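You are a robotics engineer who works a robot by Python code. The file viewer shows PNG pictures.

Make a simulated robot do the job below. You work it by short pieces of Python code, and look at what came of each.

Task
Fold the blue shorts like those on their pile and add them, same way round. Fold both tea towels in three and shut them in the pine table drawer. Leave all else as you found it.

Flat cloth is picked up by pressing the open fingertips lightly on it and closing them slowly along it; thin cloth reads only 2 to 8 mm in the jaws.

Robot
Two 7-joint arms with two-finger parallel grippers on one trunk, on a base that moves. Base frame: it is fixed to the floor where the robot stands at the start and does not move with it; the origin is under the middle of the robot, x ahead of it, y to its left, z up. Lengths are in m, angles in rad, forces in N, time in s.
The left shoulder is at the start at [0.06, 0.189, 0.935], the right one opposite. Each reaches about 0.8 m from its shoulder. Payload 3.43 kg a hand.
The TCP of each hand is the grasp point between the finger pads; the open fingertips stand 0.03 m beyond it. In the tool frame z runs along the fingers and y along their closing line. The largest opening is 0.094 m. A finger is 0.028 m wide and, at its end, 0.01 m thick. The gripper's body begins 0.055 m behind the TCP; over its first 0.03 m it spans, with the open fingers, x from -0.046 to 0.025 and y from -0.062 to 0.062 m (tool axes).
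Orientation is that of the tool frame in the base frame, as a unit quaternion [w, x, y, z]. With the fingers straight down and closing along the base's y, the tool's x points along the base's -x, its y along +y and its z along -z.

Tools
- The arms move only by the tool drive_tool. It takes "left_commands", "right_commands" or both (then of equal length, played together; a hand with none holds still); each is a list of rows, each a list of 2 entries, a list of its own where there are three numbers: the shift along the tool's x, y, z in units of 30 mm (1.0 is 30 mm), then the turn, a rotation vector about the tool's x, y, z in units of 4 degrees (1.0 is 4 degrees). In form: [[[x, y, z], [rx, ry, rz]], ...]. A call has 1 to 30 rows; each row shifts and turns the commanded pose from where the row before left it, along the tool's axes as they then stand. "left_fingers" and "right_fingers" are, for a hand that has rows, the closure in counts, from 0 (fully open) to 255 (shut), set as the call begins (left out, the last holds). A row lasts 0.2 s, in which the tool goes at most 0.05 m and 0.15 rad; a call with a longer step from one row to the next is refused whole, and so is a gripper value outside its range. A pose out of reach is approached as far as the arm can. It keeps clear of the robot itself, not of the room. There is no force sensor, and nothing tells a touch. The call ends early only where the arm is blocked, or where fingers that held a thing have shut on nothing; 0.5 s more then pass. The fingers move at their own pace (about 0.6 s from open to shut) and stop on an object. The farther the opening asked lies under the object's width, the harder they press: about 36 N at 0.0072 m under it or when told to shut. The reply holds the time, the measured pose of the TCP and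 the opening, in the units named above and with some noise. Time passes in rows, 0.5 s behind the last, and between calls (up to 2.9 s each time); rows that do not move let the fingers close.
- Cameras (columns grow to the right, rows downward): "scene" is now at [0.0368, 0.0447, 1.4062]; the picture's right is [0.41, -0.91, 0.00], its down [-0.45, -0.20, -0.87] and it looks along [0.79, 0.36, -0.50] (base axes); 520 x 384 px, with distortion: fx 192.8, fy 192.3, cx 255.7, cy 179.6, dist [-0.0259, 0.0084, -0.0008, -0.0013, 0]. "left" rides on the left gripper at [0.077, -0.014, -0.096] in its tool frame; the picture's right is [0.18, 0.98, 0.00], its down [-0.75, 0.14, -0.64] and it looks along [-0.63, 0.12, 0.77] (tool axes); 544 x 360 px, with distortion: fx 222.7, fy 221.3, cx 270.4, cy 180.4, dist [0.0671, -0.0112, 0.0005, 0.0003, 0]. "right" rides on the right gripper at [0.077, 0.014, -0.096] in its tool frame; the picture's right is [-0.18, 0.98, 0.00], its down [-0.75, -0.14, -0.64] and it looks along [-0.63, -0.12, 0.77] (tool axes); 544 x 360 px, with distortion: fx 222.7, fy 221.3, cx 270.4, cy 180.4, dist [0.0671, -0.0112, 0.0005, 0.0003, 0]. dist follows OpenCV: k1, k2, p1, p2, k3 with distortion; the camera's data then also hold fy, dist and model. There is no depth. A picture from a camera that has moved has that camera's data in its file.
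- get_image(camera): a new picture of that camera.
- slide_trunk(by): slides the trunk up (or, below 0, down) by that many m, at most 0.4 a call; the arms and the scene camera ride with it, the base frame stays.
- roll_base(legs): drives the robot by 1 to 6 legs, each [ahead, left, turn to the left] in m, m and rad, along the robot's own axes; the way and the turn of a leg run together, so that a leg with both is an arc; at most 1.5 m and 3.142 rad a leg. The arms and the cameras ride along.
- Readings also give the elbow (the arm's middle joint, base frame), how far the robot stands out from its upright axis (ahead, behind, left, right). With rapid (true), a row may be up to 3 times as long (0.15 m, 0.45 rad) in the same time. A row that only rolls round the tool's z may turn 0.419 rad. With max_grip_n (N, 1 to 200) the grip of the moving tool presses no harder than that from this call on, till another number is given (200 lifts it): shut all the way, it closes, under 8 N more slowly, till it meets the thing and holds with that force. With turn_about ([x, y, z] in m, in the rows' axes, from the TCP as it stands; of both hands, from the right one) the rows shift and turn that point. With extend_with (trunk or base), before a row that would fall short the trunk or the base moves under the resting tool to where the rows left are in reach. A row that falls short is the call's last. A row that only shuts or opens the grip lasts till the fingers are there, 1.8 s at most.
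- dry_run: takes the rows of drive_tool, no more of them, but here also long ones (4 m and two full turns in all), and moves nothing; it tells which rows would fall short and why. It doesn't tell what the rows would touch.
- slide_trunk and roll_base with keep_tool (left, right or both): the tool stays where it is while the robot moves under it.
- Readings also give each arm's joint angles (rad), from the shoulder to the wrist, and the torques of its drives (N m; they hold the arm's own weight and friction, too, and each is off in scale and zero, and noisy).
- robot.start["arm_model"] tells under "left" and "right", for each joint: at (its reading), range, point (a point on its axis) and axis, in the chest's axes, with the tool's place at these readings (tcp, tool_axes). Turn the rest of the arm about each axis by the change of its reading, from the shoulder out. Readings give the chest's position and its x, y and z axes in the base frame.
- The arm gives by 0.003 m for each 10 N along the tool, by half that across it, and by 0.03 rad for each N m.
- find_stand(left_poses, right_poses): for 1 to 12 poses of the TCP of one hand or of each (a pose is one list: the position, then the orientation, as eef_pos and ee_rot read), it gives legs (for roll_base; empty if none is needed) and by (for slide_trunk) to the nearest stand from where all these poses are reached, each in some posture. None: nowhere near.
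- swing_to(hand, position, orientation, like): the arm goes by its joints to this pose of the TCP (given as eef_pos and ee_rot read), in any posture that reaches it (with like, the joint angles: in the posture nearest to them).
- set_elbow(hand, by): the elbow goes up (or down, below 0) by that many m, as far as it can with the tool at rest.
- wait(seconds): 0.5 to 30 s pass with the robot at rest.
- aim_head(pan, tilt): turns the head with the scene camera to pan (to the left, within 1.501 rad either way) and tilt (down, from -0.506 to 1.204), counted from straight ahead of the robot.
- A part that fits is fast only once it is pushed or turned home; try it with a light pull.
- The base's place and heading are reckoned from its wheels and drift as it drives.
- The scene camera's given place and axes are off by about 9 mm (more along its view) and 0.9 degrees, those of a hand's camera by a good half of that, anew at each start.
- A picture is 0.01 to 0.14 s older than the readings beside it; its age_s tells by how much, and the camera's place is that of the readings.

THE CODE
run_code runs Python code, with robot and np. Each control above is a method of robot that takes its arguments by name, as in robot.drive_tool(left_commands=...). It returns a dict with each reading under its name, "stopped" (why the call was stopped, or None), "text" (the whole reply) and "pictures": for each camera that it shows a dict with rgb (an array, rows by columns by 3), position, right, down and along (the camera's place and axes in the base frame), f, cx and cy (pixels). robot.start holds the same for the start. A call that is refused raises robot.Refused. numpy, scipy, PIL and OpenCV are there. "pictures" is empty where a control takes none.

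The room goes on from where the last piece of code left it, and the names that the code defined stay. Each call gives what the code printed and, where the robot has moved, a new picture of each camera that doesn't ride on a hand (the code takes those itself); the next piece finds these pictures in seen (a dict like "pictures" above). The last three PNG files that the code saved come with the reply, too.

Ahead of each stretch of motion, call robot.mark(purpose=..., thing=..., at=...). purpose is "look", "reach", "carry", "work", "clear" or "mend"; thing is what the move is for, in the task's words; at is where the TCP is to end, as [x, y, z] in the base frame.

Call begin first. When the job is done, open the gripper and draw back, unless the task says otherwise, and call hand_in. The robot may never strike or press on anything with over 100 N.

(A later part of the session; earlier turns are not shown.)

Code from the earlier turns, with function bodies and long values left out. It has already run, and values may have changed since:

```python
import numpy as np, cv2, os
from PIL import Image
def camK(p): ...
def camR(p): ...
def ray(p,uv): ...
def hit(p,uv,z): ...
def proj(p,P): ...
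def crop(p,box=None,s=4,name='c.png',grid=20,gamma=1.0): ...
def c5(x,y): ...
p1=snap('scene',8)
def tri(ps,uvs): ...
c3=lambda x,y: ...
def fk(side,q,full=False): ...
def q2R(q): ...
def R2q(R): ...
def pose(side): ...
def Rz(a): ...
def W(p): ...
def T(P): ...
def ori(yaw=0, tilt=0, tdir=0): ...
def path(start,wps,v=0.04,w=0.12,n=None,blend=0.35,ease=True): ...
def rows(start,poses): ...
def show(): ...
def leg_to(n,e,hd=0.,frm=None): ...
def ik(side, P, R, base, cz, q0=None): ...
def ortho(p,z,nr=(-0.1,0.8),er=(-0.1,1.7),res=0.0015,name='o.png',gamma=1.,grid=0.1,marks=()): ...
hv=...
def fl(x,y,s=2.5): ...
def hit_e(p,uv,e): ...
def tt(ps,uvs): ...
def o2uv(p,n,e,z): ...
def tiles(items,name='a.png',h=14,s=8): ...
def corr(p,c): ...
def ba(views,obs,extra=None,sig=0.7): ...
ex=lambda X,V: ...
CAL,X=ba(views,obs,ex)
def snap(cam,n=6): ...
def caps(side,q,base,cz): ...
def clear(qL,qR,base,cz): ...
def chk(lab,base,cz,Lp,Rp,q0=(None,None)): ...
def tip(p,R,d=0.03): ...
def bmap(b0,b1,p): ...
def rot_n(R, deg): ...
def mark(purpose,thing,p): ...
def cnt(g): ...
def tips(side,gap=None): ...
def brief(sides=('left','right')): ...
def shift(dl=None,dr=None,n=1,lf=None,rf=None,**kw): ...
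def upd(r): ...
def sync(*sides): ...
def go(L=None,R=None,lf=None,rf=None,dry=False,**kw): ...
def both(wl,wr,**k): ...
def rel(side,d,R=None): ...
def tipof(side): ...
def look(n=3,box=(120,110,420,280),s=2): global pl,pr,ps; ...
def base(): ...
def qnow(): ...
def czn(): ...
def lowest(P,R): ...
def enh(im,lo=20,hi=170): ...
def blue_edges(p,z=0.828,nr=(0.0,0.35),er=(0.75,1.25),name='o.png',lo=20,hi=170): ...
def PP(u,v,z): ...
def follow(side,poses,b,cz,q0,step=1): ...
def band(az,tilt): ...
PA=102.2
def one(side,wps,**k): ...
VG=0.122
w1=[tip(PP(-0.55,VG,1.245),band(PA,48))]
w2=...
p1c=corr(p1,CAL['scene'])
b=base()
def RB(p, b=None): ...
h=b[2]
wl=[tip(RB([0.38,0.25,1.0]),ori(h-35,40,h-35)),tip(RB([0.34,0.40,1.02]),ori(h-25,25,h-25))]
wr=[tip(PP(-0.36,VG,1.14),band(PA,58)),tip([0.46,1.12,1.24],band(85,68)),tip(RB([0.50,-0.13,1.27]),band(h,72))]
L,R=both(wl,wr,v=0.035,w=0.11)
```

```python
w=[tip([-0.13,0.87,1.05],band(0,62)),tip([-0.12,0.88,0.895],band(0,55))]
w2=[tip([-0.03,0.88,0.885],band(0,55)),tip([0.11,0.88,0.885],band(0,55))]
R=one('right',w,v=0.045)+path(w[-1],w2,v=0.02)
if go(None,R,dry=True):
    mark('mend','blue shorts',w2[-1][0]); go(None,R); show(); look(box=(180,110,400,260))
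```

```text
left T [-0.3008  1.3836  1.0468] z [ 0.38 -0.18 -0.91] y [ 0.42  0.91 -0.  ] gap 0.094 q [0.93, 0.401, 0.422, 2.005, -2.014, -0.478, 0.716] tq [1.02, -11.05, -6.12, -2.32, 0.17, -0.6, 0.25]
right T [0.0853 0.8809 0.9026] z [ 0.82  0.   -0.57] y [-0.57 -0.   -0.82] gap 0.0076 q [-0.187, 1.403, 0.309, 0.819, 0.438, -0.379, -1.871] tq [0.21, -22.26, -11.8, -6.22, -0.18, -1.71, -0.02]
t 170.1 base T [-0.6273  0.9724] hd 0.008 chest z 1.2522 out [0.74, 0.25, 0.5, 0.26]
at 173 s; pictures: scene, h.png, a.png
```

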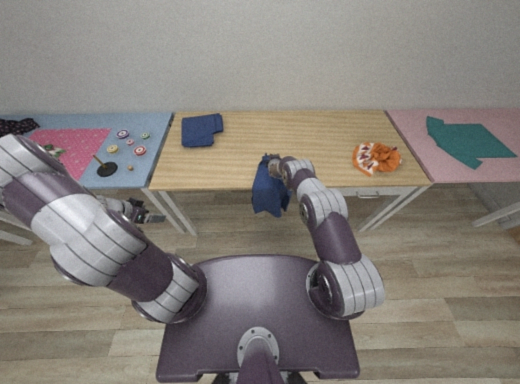

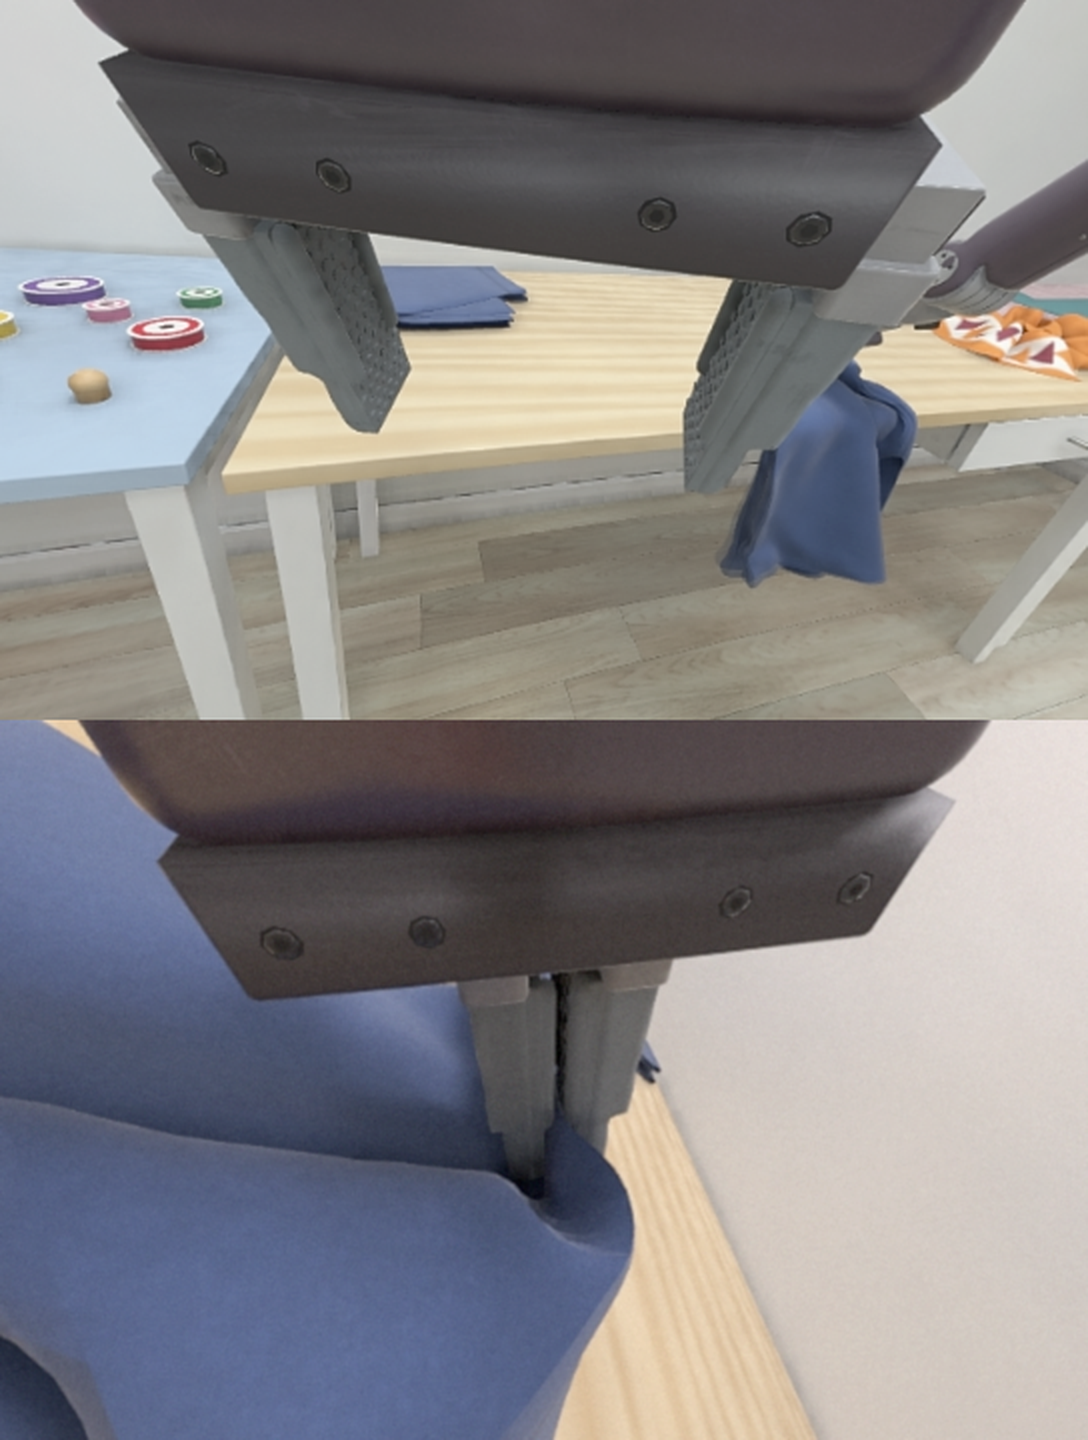

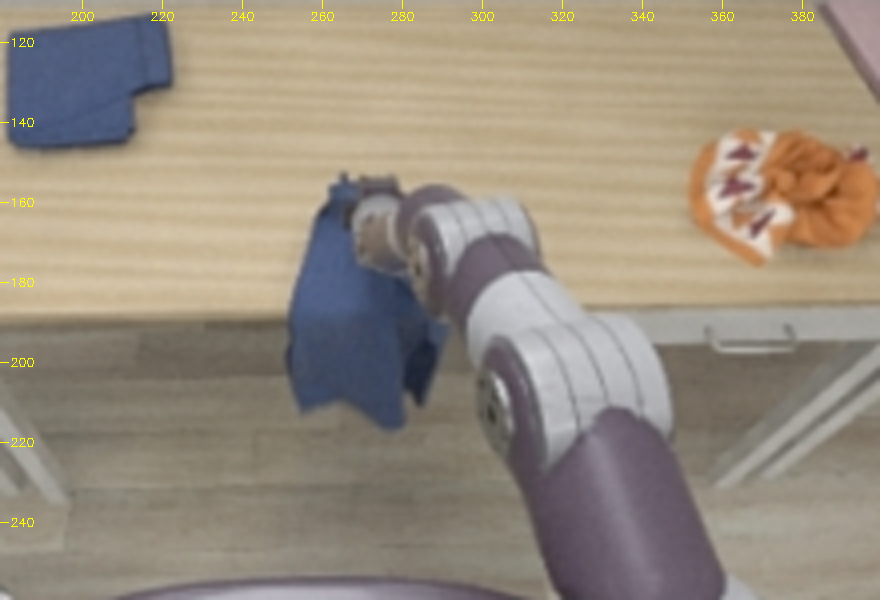

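```python
show(); print(tipof('right'))
ps=snap('scene',12); q=dict(ps); q['rgb']=enh(ps['rgb'],20,150); crop(q,(235,145,315,225),11,'a.png',grid=10)
pl=snap('left',6); im=enh(pl['rgb'][::-1,::-1][150:310,330:490],10,170); Image.fromarray(cv2.resize(im,None,fx=6,fy=6,interpolation=cv2.INTER_CUBIC)).save('b.png')
```

```text
left T [-0.3008  1.3836  1.0468] z [ 0.38 -0.18 -0.91] y [ 0.42  0.91 -0.  ] gap 0.094 q [0.93, 0.401, 0.422, 2.005, -2.014, -0.478, 0.716] tq [1.02, -11.05, -6.12, -2.32, 0.17, -0.6, 0.25]
right T [0.0853 0.8809 0.9026] z [ 0.82  0.   -0.57] y [-0.57 -0.   -0.82] gap 0.0076 q [-0.187, 1.403, 0.309, 0.819, 0.438, -0.379, -1.871] tq [0.21, -22.26, -11.8, -6.22, -0.18, -1.71, -0.02]
t 170.1 base T [-0.6273  0.9724] hd 0.008 chest z 1.2522 out [0.74, 0.25, 0.5, 0.26]
[0.11  0.88  0.885]
at 173 s; pictures: a.png, b.png
```

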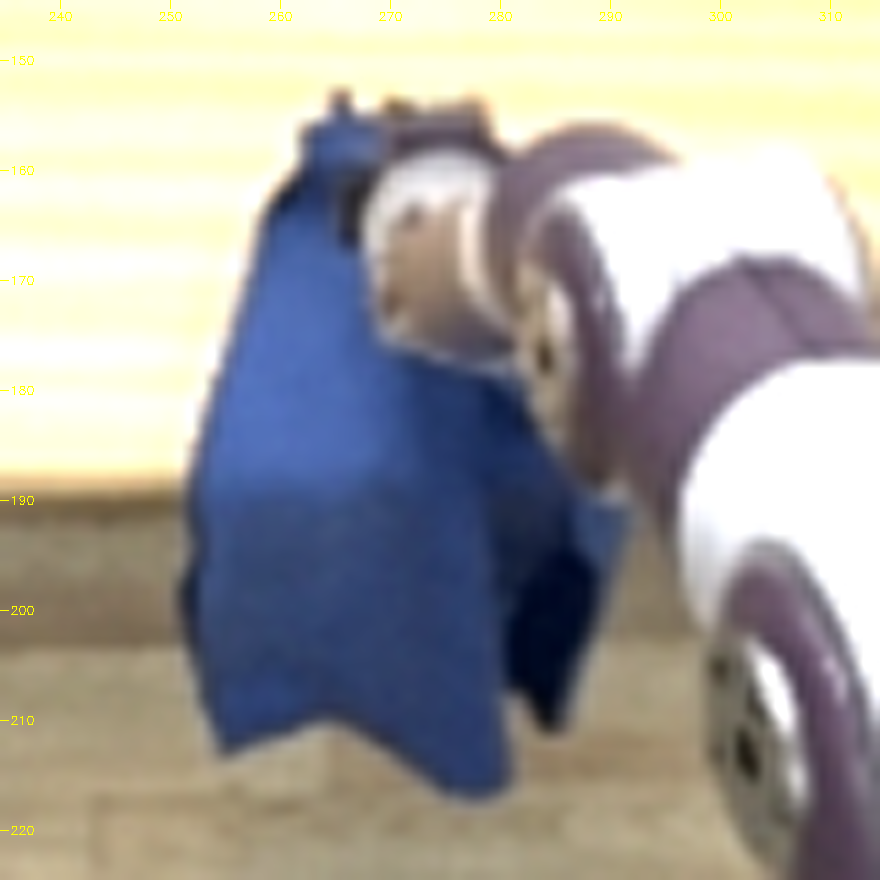

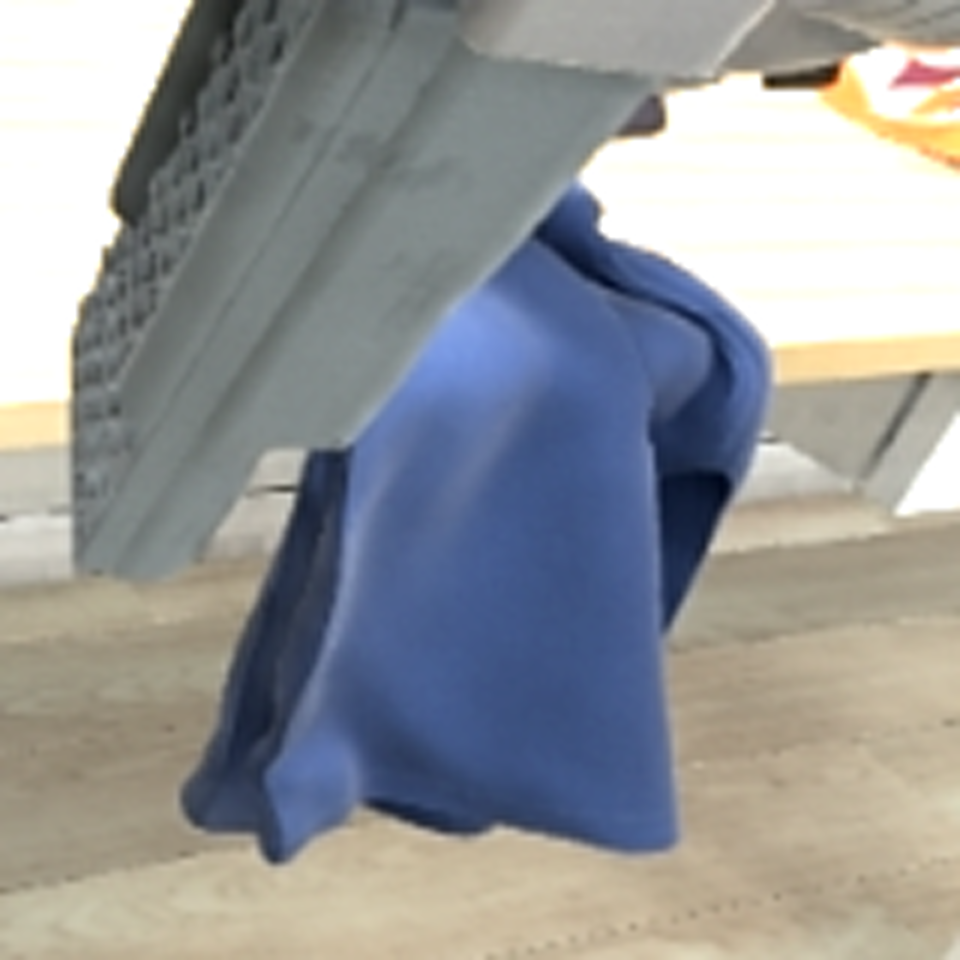

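```python
mark('mend','blue shorts',W([0.42,0.88,0.90]))
upd(robot.roll_base(legs=[leg_to(-0.29,0.972,0)])); sync(); show(); print(tipof('right')); look(box=(170,110,400,270))
```

```text
left T [0.0336 1.379  1.0464] z [ 0.38 -0.19 -0.91] y [ 0.43  0.9  -0.  ] gap 0.094 q [0.929, 0.403, 0.422, 2.005, -2.016, -0.478, 0.716] tq [1.33, -11.51, -5.9, -2.1, 0.15, -0.67, 0.24]
right T [0.4157 0.8731 0.9023] z [ 0.82 -0.01 -0.57] y [-0.57  0.   -0.82] gap 0.0076 q [-0.187, 1.405, 0.309, 0.815, 0.435, -0.38, -1.869] tq [-0.31, -21.0, -10.74, -5.41, -0.14, -1.32, -0.06]
t 175.7 base T [-0.2978  0.9732] hd -0.004 chest z 1.2521 out [0.75, 0.26, 0.5, 0.26]
[0.4404 0.8729 0.8852]
at 176 s; pictures: scene, h.png, a.png
```

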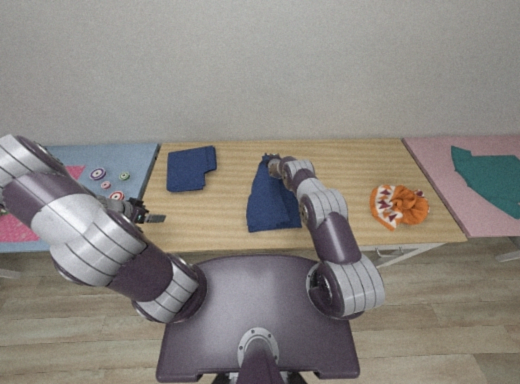

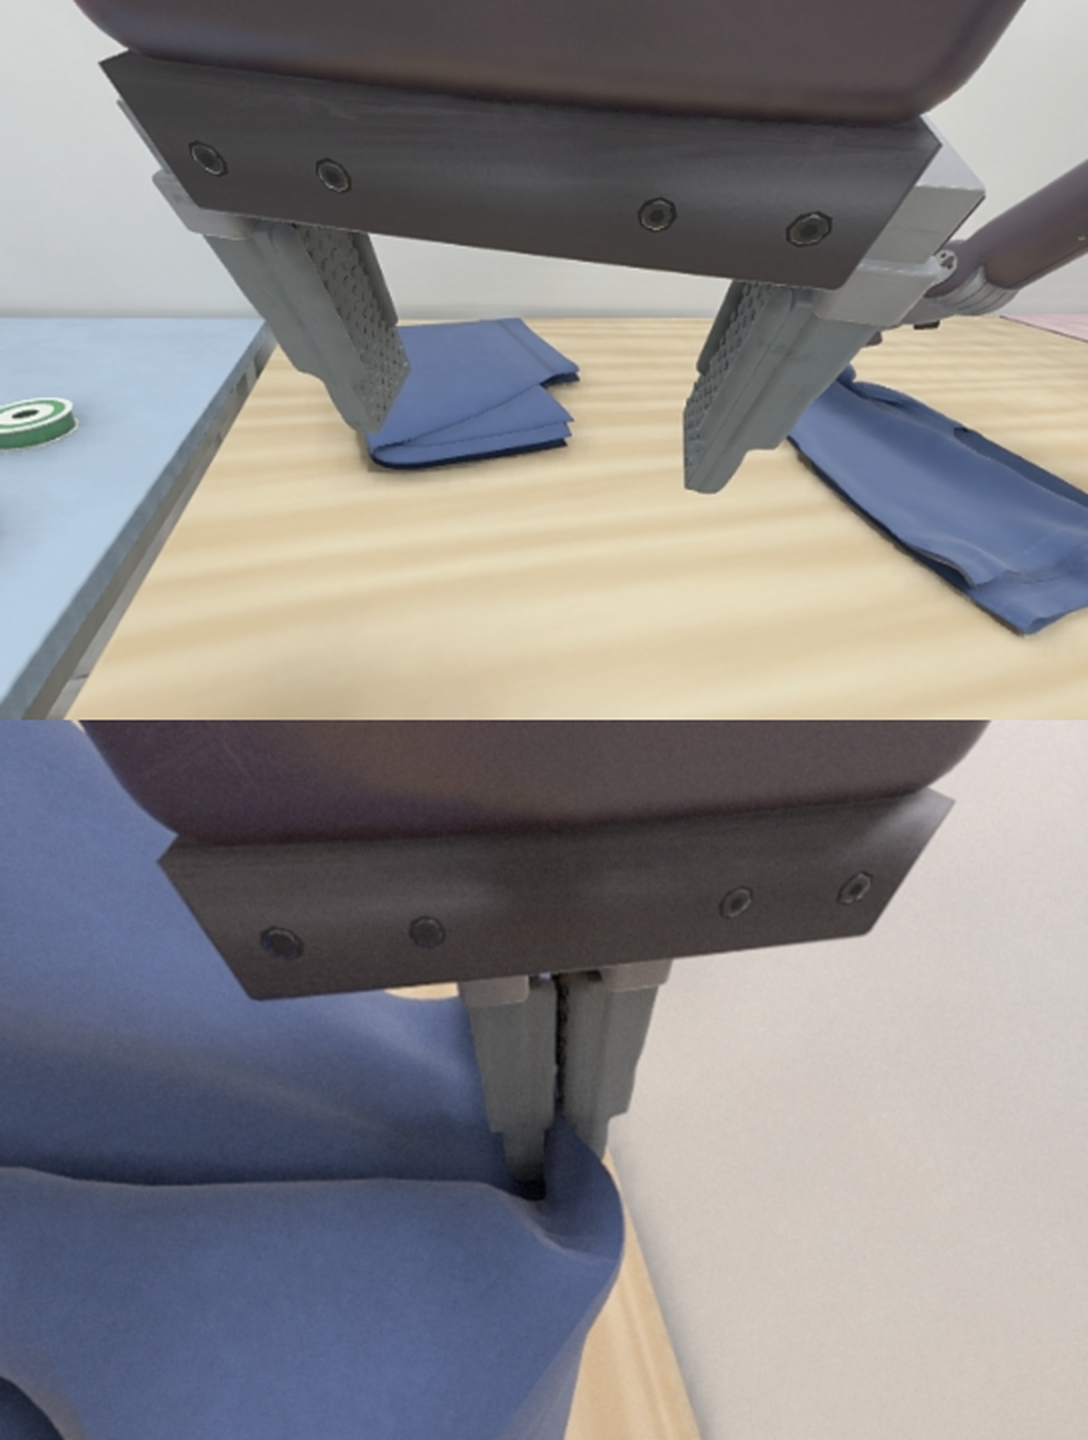

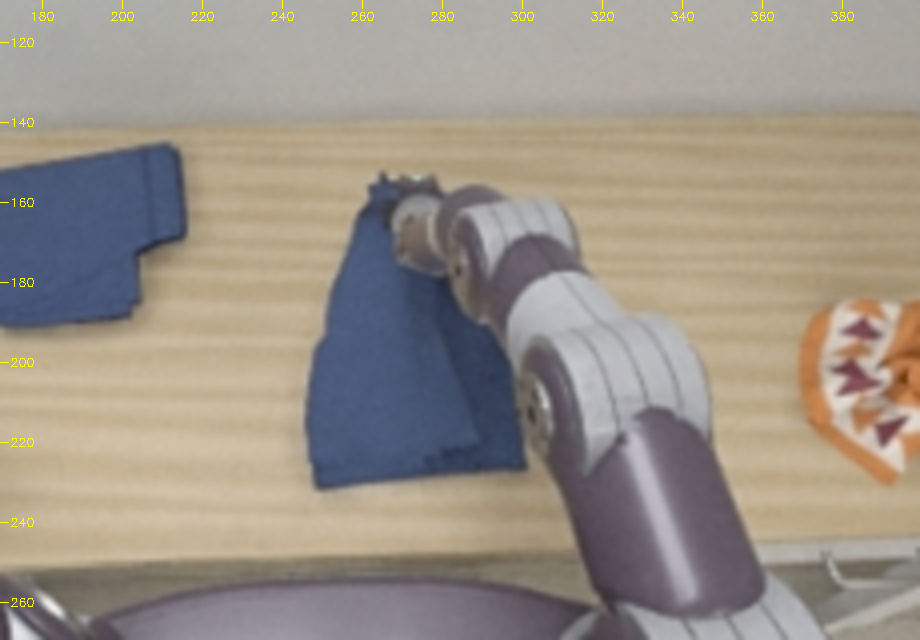

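```python
mark('mend','blue shorts',W([0.45,0.873,0.86]))
upd(robot.roll_base(legs=[leg_to(-0.14,0.93,0)],keep_tool='right')); sync(); show()
Rg=band(0,0)
w=[tip([0.452,0.873,0.865],band(0,25)),tip([0.455,0.873,0.838],Rg)]
R=one('right',w,v=0.02,w=0.13)+[tip([0.455,0.873,z],Rg) for z in (0.832,0.829)]
if go(None,R,dry=True):
    go(None,R); brief(['right']); pr=snap('right',3); hv(pr,'r.png',gamma=0.7)
```

```text
left T [0.1892 1.3367 1.047 ] z [ 0.38 -0.18 -0.91] y [ 0.42  0.91 -0.  ] gap 0.094 q [0.929, 0.403, 0.422, 2.005, -2.014, -0.478, 0.716] tq [0.35, -10.2, -6.37, -2.84, 0.11, -0.55, 0.26]
right T [0.415  0.8719 0.9029] z [ 0.82 -0.   -0.57] y [-0.57  0.   -0.82] gap 0.0076 q [-0.382, 0.986, 0.716, 1.323, 0.422, -0.862, -1.627] tq [0.48, -16.59, -8.6, -3.24, 0.07, -1.19, -0.14]
t 179.6 base T [-0.1416  0.9252] hd -0.002 chest z 1.252 out [0.58, 0.26, 0.5, 0.27]
DRY: right hand would fall short: row 7, 8, 9, 10 (row 7: joint 7 at its end (1 is at the shoulder); short by 0.007 m and 0.105 rad; another posture of the arm reaches the last pose; with extend_with the robot looks for a place from which the rows are in reach)
at 180 s; pictures: scene
```

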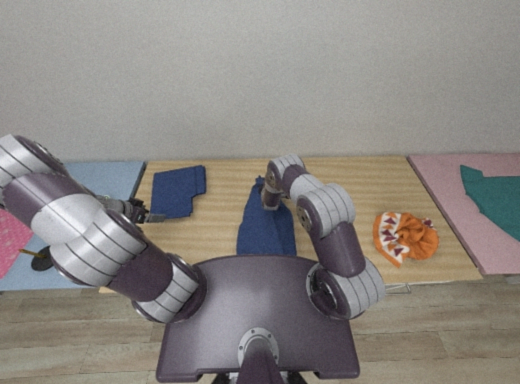

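```python
def shoulder(side):
    b=base(); return np.array(RB([0.059,0.188 if side=='left' else -0.19,0],b))
def armaz(side,p):
    s=shoulder(side); return np.degrees(np.arctan2(p[1]-s[1],p[0]-s[0]))
az=armaz('right',[0.452,0.873]); print(az)
w=[tip([0.447,0.873,0.878],ori(90,40,az)),tip([0.452,0.873,0.86],ori(90,15,az)),tip([0.455,0.873,0.838],Rg)]
R=one('right',w,v=0.02,w=0.13)+[tip([0.455,0.873,z],Rg) for z in (0.832,0.829)]
if go(None,R,dry=True):
    go(None,R); show(); brief(['right']); pr=snap('right',3); hv(pr,'r.png',gamma=0.7)
```

```text
14.457948709104215
right off aim by [0.0009 0.0001 0.003 ]
left T [0.189  1.3368 1.0471] z [ 0.38 -0.18 -0.91] y [ 0.42  0.91 -0.  ] gap 0.094 q [0.929, 0.384, 0.478, 1.969, -2.012, -0.478, 0.714] tq [0.35, -10.49, -6.48, -2.64, 0.19, -0.55, 0.28]
right T [0.4559 0.8731 0.862 ] z [ 0. -0. -1.] y [-1. -0. -0.] gap 0.0072 q [-0.241, 1.656, -0.08, 0.661, 0.002, 0.902, -1.332] tq [-0.26, -17.24, -9.15, -4.57, 0.07, -0.28, -0.08]
t 182.6 base T [-0.1417  0.9252] hd -0.002 chest z 1.2561 out [0.64, 0.26, 0.5, 0.27]
right tcp [0.4559 0.8731 0.862 ] lowest tip z 0.8320 gap 0.0072 tq [-0.26, -17.24, -9.15, -4.57, 0.07, -0.28, -0.08]
at 183 s; pictures: scene, r.png
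```

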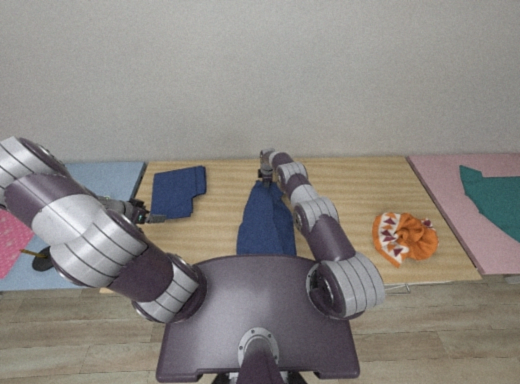

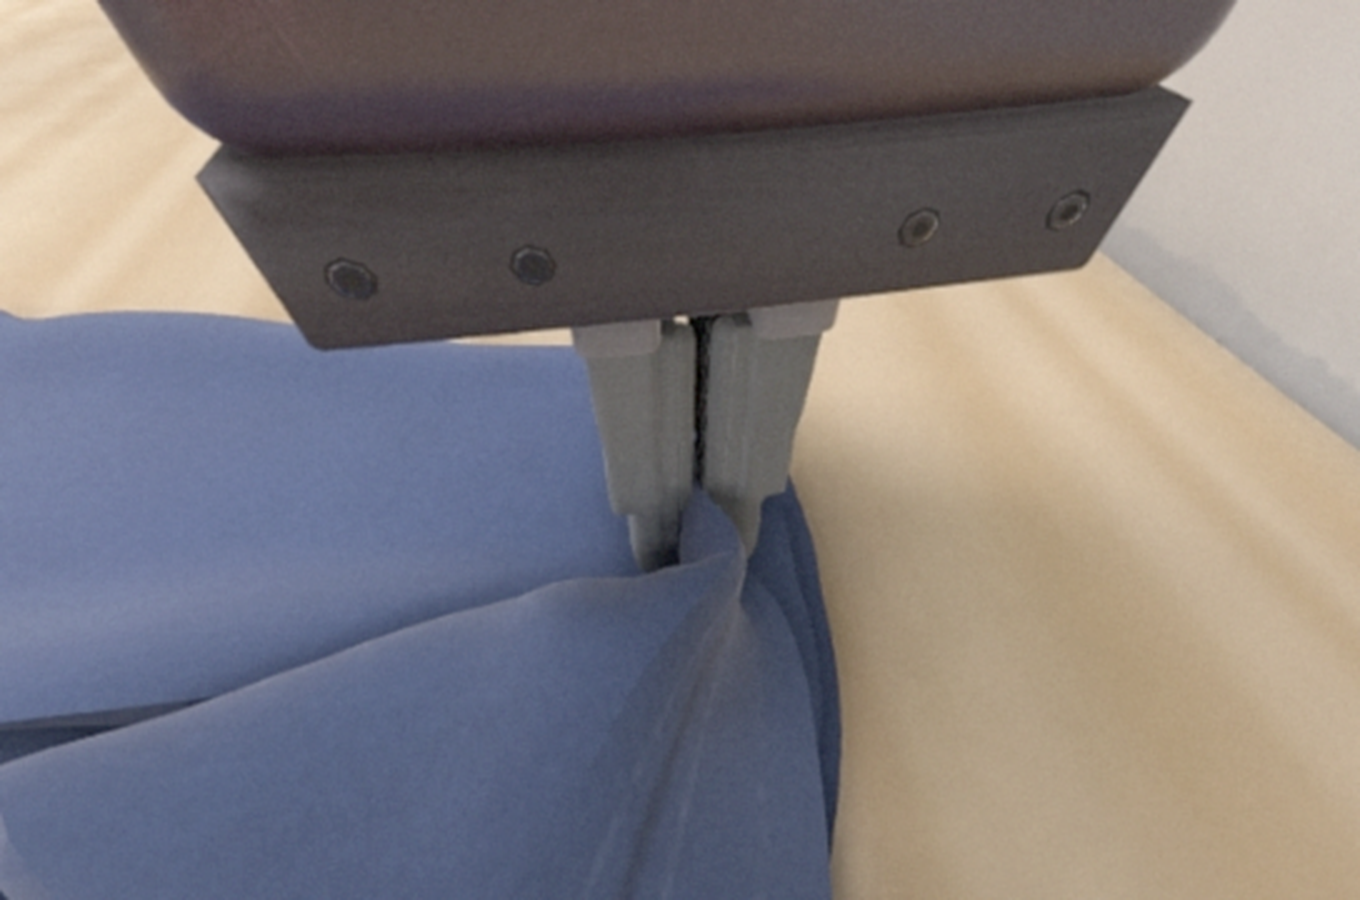

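```python
mark('clear','blue shorts',W([0.30,0.62,0.98]))
a=rel('right',[0,0,0.0015])
go(None,[a]*4,rf=cnt(0.08))
w=[tip([0.452,0.873,0.875],Rg),tip([0.38,0.78,0.95],ori(80,10,20)),tip([0.29,0.66,0.96],ori(80,25,70))]
R=one('right',w,v=0.035)
if go(None,R,dry=True):
    go(None,R); show()
    ps=snap('scene',12); pr=snap('right',5)
    blue_edges(ps,nr=(0,0.6),er=(0.62,1.12),name='a.png',lo=30,hi=140)
    q=dict(pr); q['rgb']=enh(pr['rgb'],15,190); hv(q,'r.png')
```

```text
left T [0.19   1.3361 1.0468] z [ 0.38 -0.18 -0.91] y [ 0.42  0.91 -0.  ] gap 0.094 q [0.929, 0.351, 0.504, 1.953, -2.053, -0.489, 0.759] tq [1.06, -10.84, -6.07, -2.27, 0.19, -0.6, 0.21]
right T [0.2865 0.647  0.9872] z [ 0.14  0.4  -0.91] y [-0.98  0.18 -0.07] gap 0.0798 q [0.48, 0.593, 0.572, 1.602, 0.826, 0.606, -2.621] tq [-0.43, -14.7, -8.69, -2.72, 0.13, 0.21, -0.05]
t 186.5 base T [-0.1417  0.9252] hd -0.002 chest z 1.2505 out [0.48, 0.26, 0.5, 0.42]
at 187 s; pictures: scene, a.png, r.png
```

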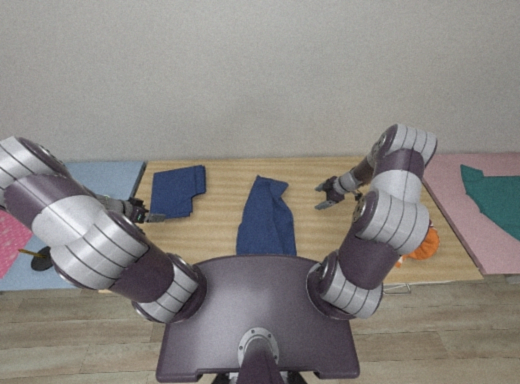

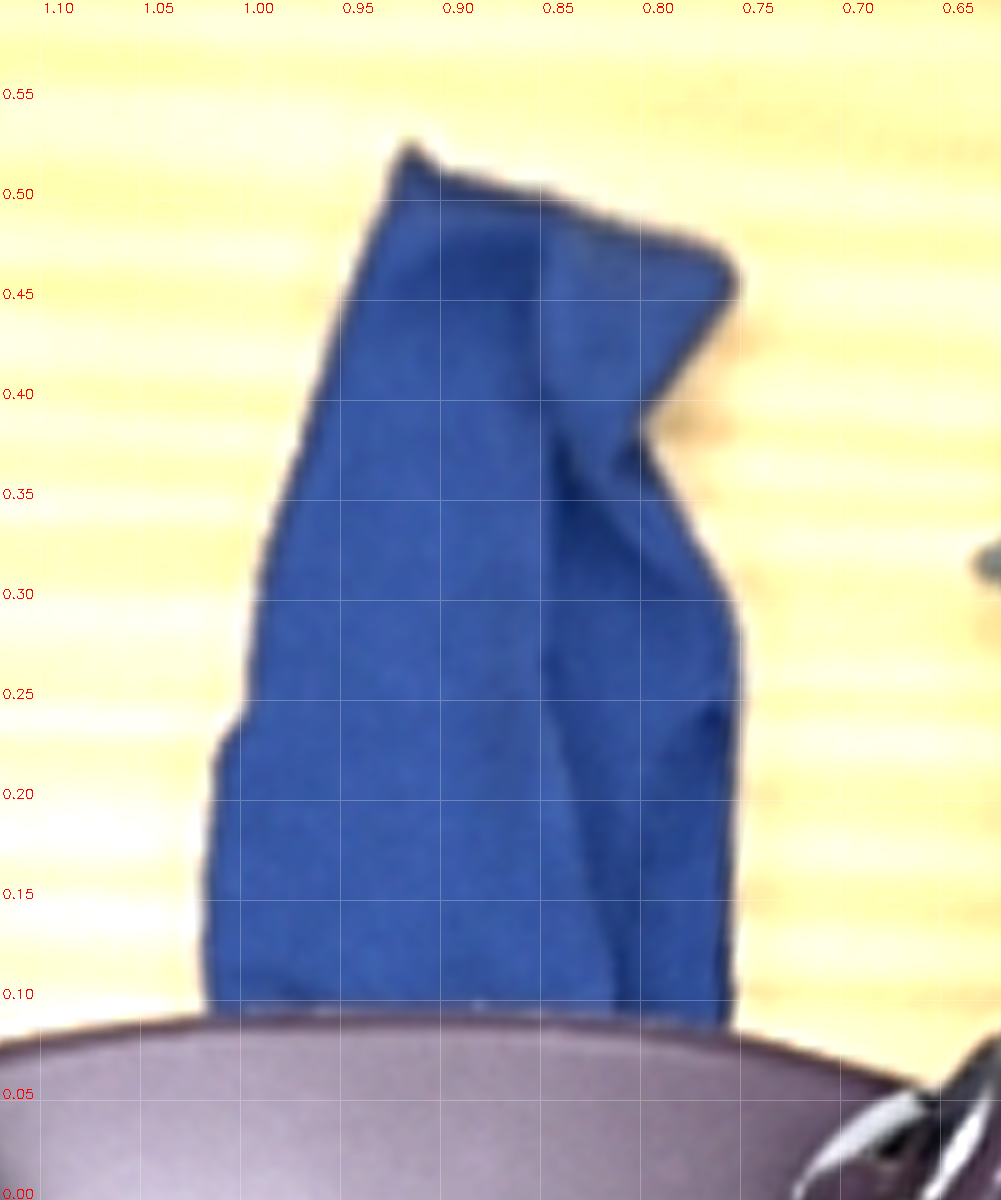

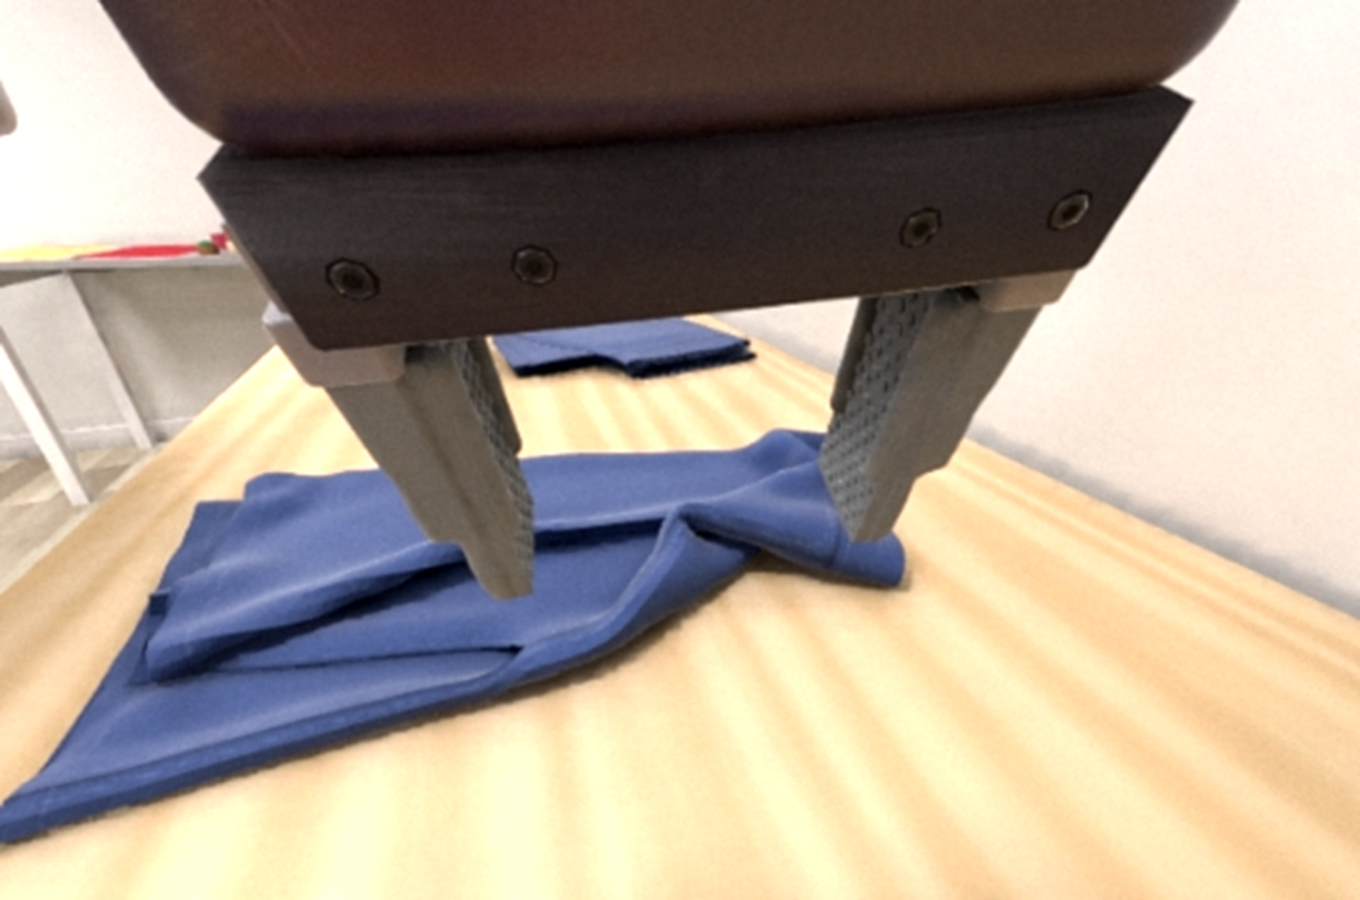

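```python
wl=[tip([0.19,1.15,0.96],ori(-55,15,-50)),tip([0.15,1.0,0.905],ori(-90,5,-90))]
wr=[tip([0.2,0.70,0.93],ori(85,18,70)),tip([0.15,0.77,0.895],ori(90,12,80))]
chk('x',base(),czn(),wl[-1],wr[-1],qnow())
L,R=both(wl,wr,v=0.035)
if go(L,R,dry=True):
    mark('mend','blue shorts',wr[-1][0]); go(L,R,lf=cnt(0.06),rf=cnt(0.05)); show()
    pl=snap('left',5); pr=snap('right',6)
    q=dict(pr); q['rgb']=enh(pr['rgb'],15,190); hv(q,'r.png'); q=dict(pl); q['rgb']=enh(pl['rgb'],5,190); hv(q,'l.png')
    blue_edges(pr,0.829,(0.0,0.4),(0.68,1.05),'b.png')
```

```text
x L err 0.000 0.00 [-0.38  0.23  1.12  1.73 -1.91 -0.09  0.72] R err 0.000 0.00 [ 0.06  0.02  1.46  1.57  1.23  0.22 -2.85] clear (0.161, 0.078)
left T [0.1509 1.0023 0.9352] z [ 0.   -0.09 -1.  ] y [1. 0. 0.] gap 0.06 q [-0.401, 0.284, 0.995, 1.833, -1.478, -0.077, 0.309] tq [1.42, -9.14, -5.28, -1.17, -0.05, -0.3, 0.23]
right T [0.1499 0.7628 0.9243] z [ 0.04  0.21 -0.98] y [-1.    0.   -0.04] gap 0.0498 q [0.086, 0.058, 1.36, 1.663, 1.37, 0.215, -3.021] tq [-0.08, -9.1, -6.63, -1.5, 0.09, 0.12, -0.11]
t 190.3 base T [-0.1417  0.9252] hd -0.002 chest z 1.2442 out [0.35, 0.26, 0.27, 0.29]
at 190 s; pictures: scene, r.png, l.png, b.png
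```

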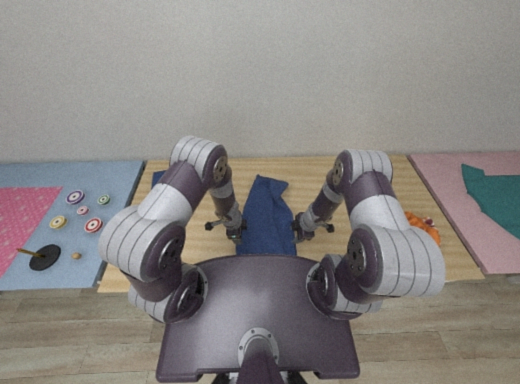

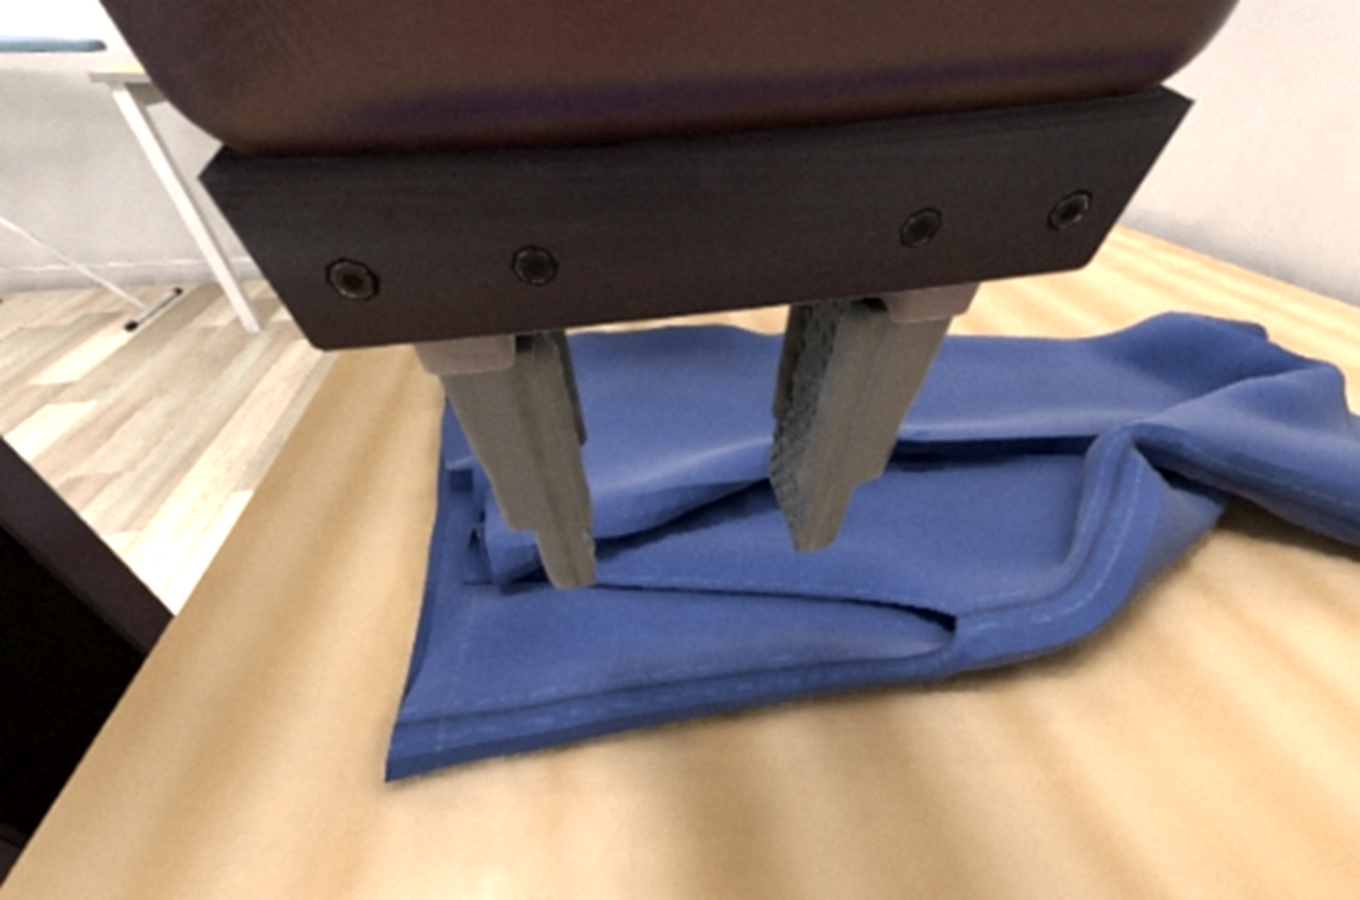

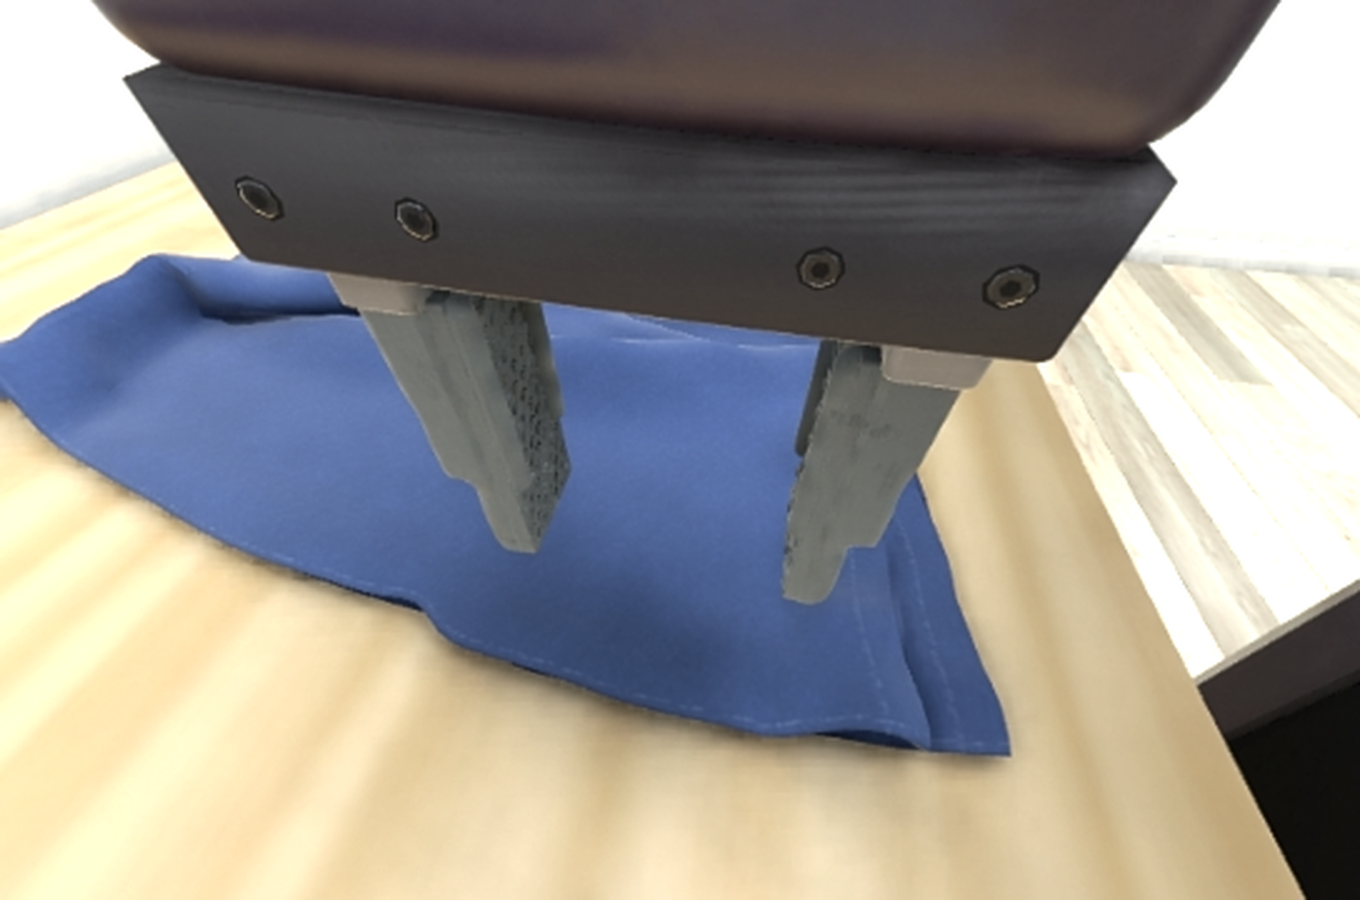

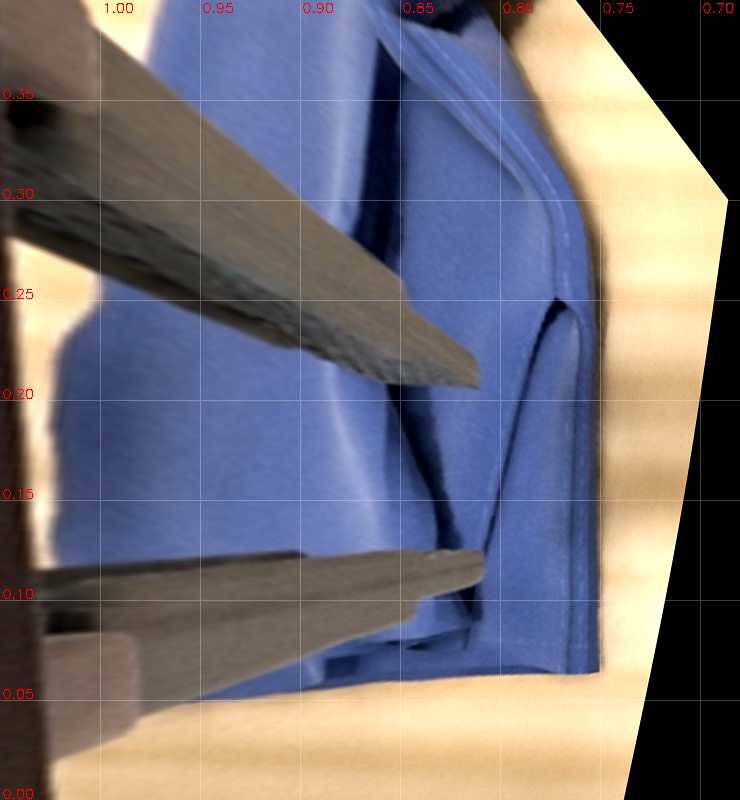

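```python
RLv=ori(-90); Rv=ori(90)
wl=[tip([0.15,0.992,0.85],RLv),tip([0.15,0.992,0.834],RLv)]; wr=[tip([0.16,0.795,0.86],ori(90,4,80)),tip([0.162,0.806,0.838],Rv),tip([0.162,0.812,0.831],Rv)]
L,R=both(wl,wr,v=0.02); L+=[tip([0.15,0.992,z],RLv) for z in (0.830,0.828,0.8265)]; R+=[tip([0.162,0.812,z],Rv) for z in (0.827,0.825,0.8235)]
if go(L,R,dry=True):
    mark('mend','blue shorts',R[-1][0]); go(L,R); brief()
    e_=tip([0.158,0.757,0.8235],Rv); mark('mend','blue shorts',e_[0]); go(None,one('right',[e_],v=0.013,blend=0)); brief()
    pr=snap('right',6); q=dict(pr); q['rgb']=enh(pr['rgb'],15,190); hv(q,'r.png'); ps=snap('scene',10); blue_edges(ps,nr=(0,0.6),er=(0.62,1.12),name='a.png',lo=30,hi=140)
```

```text
left tcp [0.1504 0.9923 0.8582] lowest tip z 0.8281 gap 0.06 tq [0.72, -9.32, -3.77, -0.84, 0.03, -0.31, 0.23]
right tcp [0.1628 0.8117 0.8549] lowest tip z 0.8248 gap 0.0498 tq [-0.65, -10.45, -5.37, -1.66, 0.07, -0.01, -0.04]
left tcp [0.1505 0.9923 0.8581] lowest tip z 0.8280 gap 0.06 tq [0.62, -9.0, -3.99, -0.48, 0.03, -0.16, 0.26]
right tcp [0.1599 0.7579 0.8551] lowest tip z 0.8250 gap 0.0498 tq [0.51, -8.33, -4.7, -0.46, 0.08, -0.94, -0.02]
at 194 s; pictures: scene, r.png, a.png
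```

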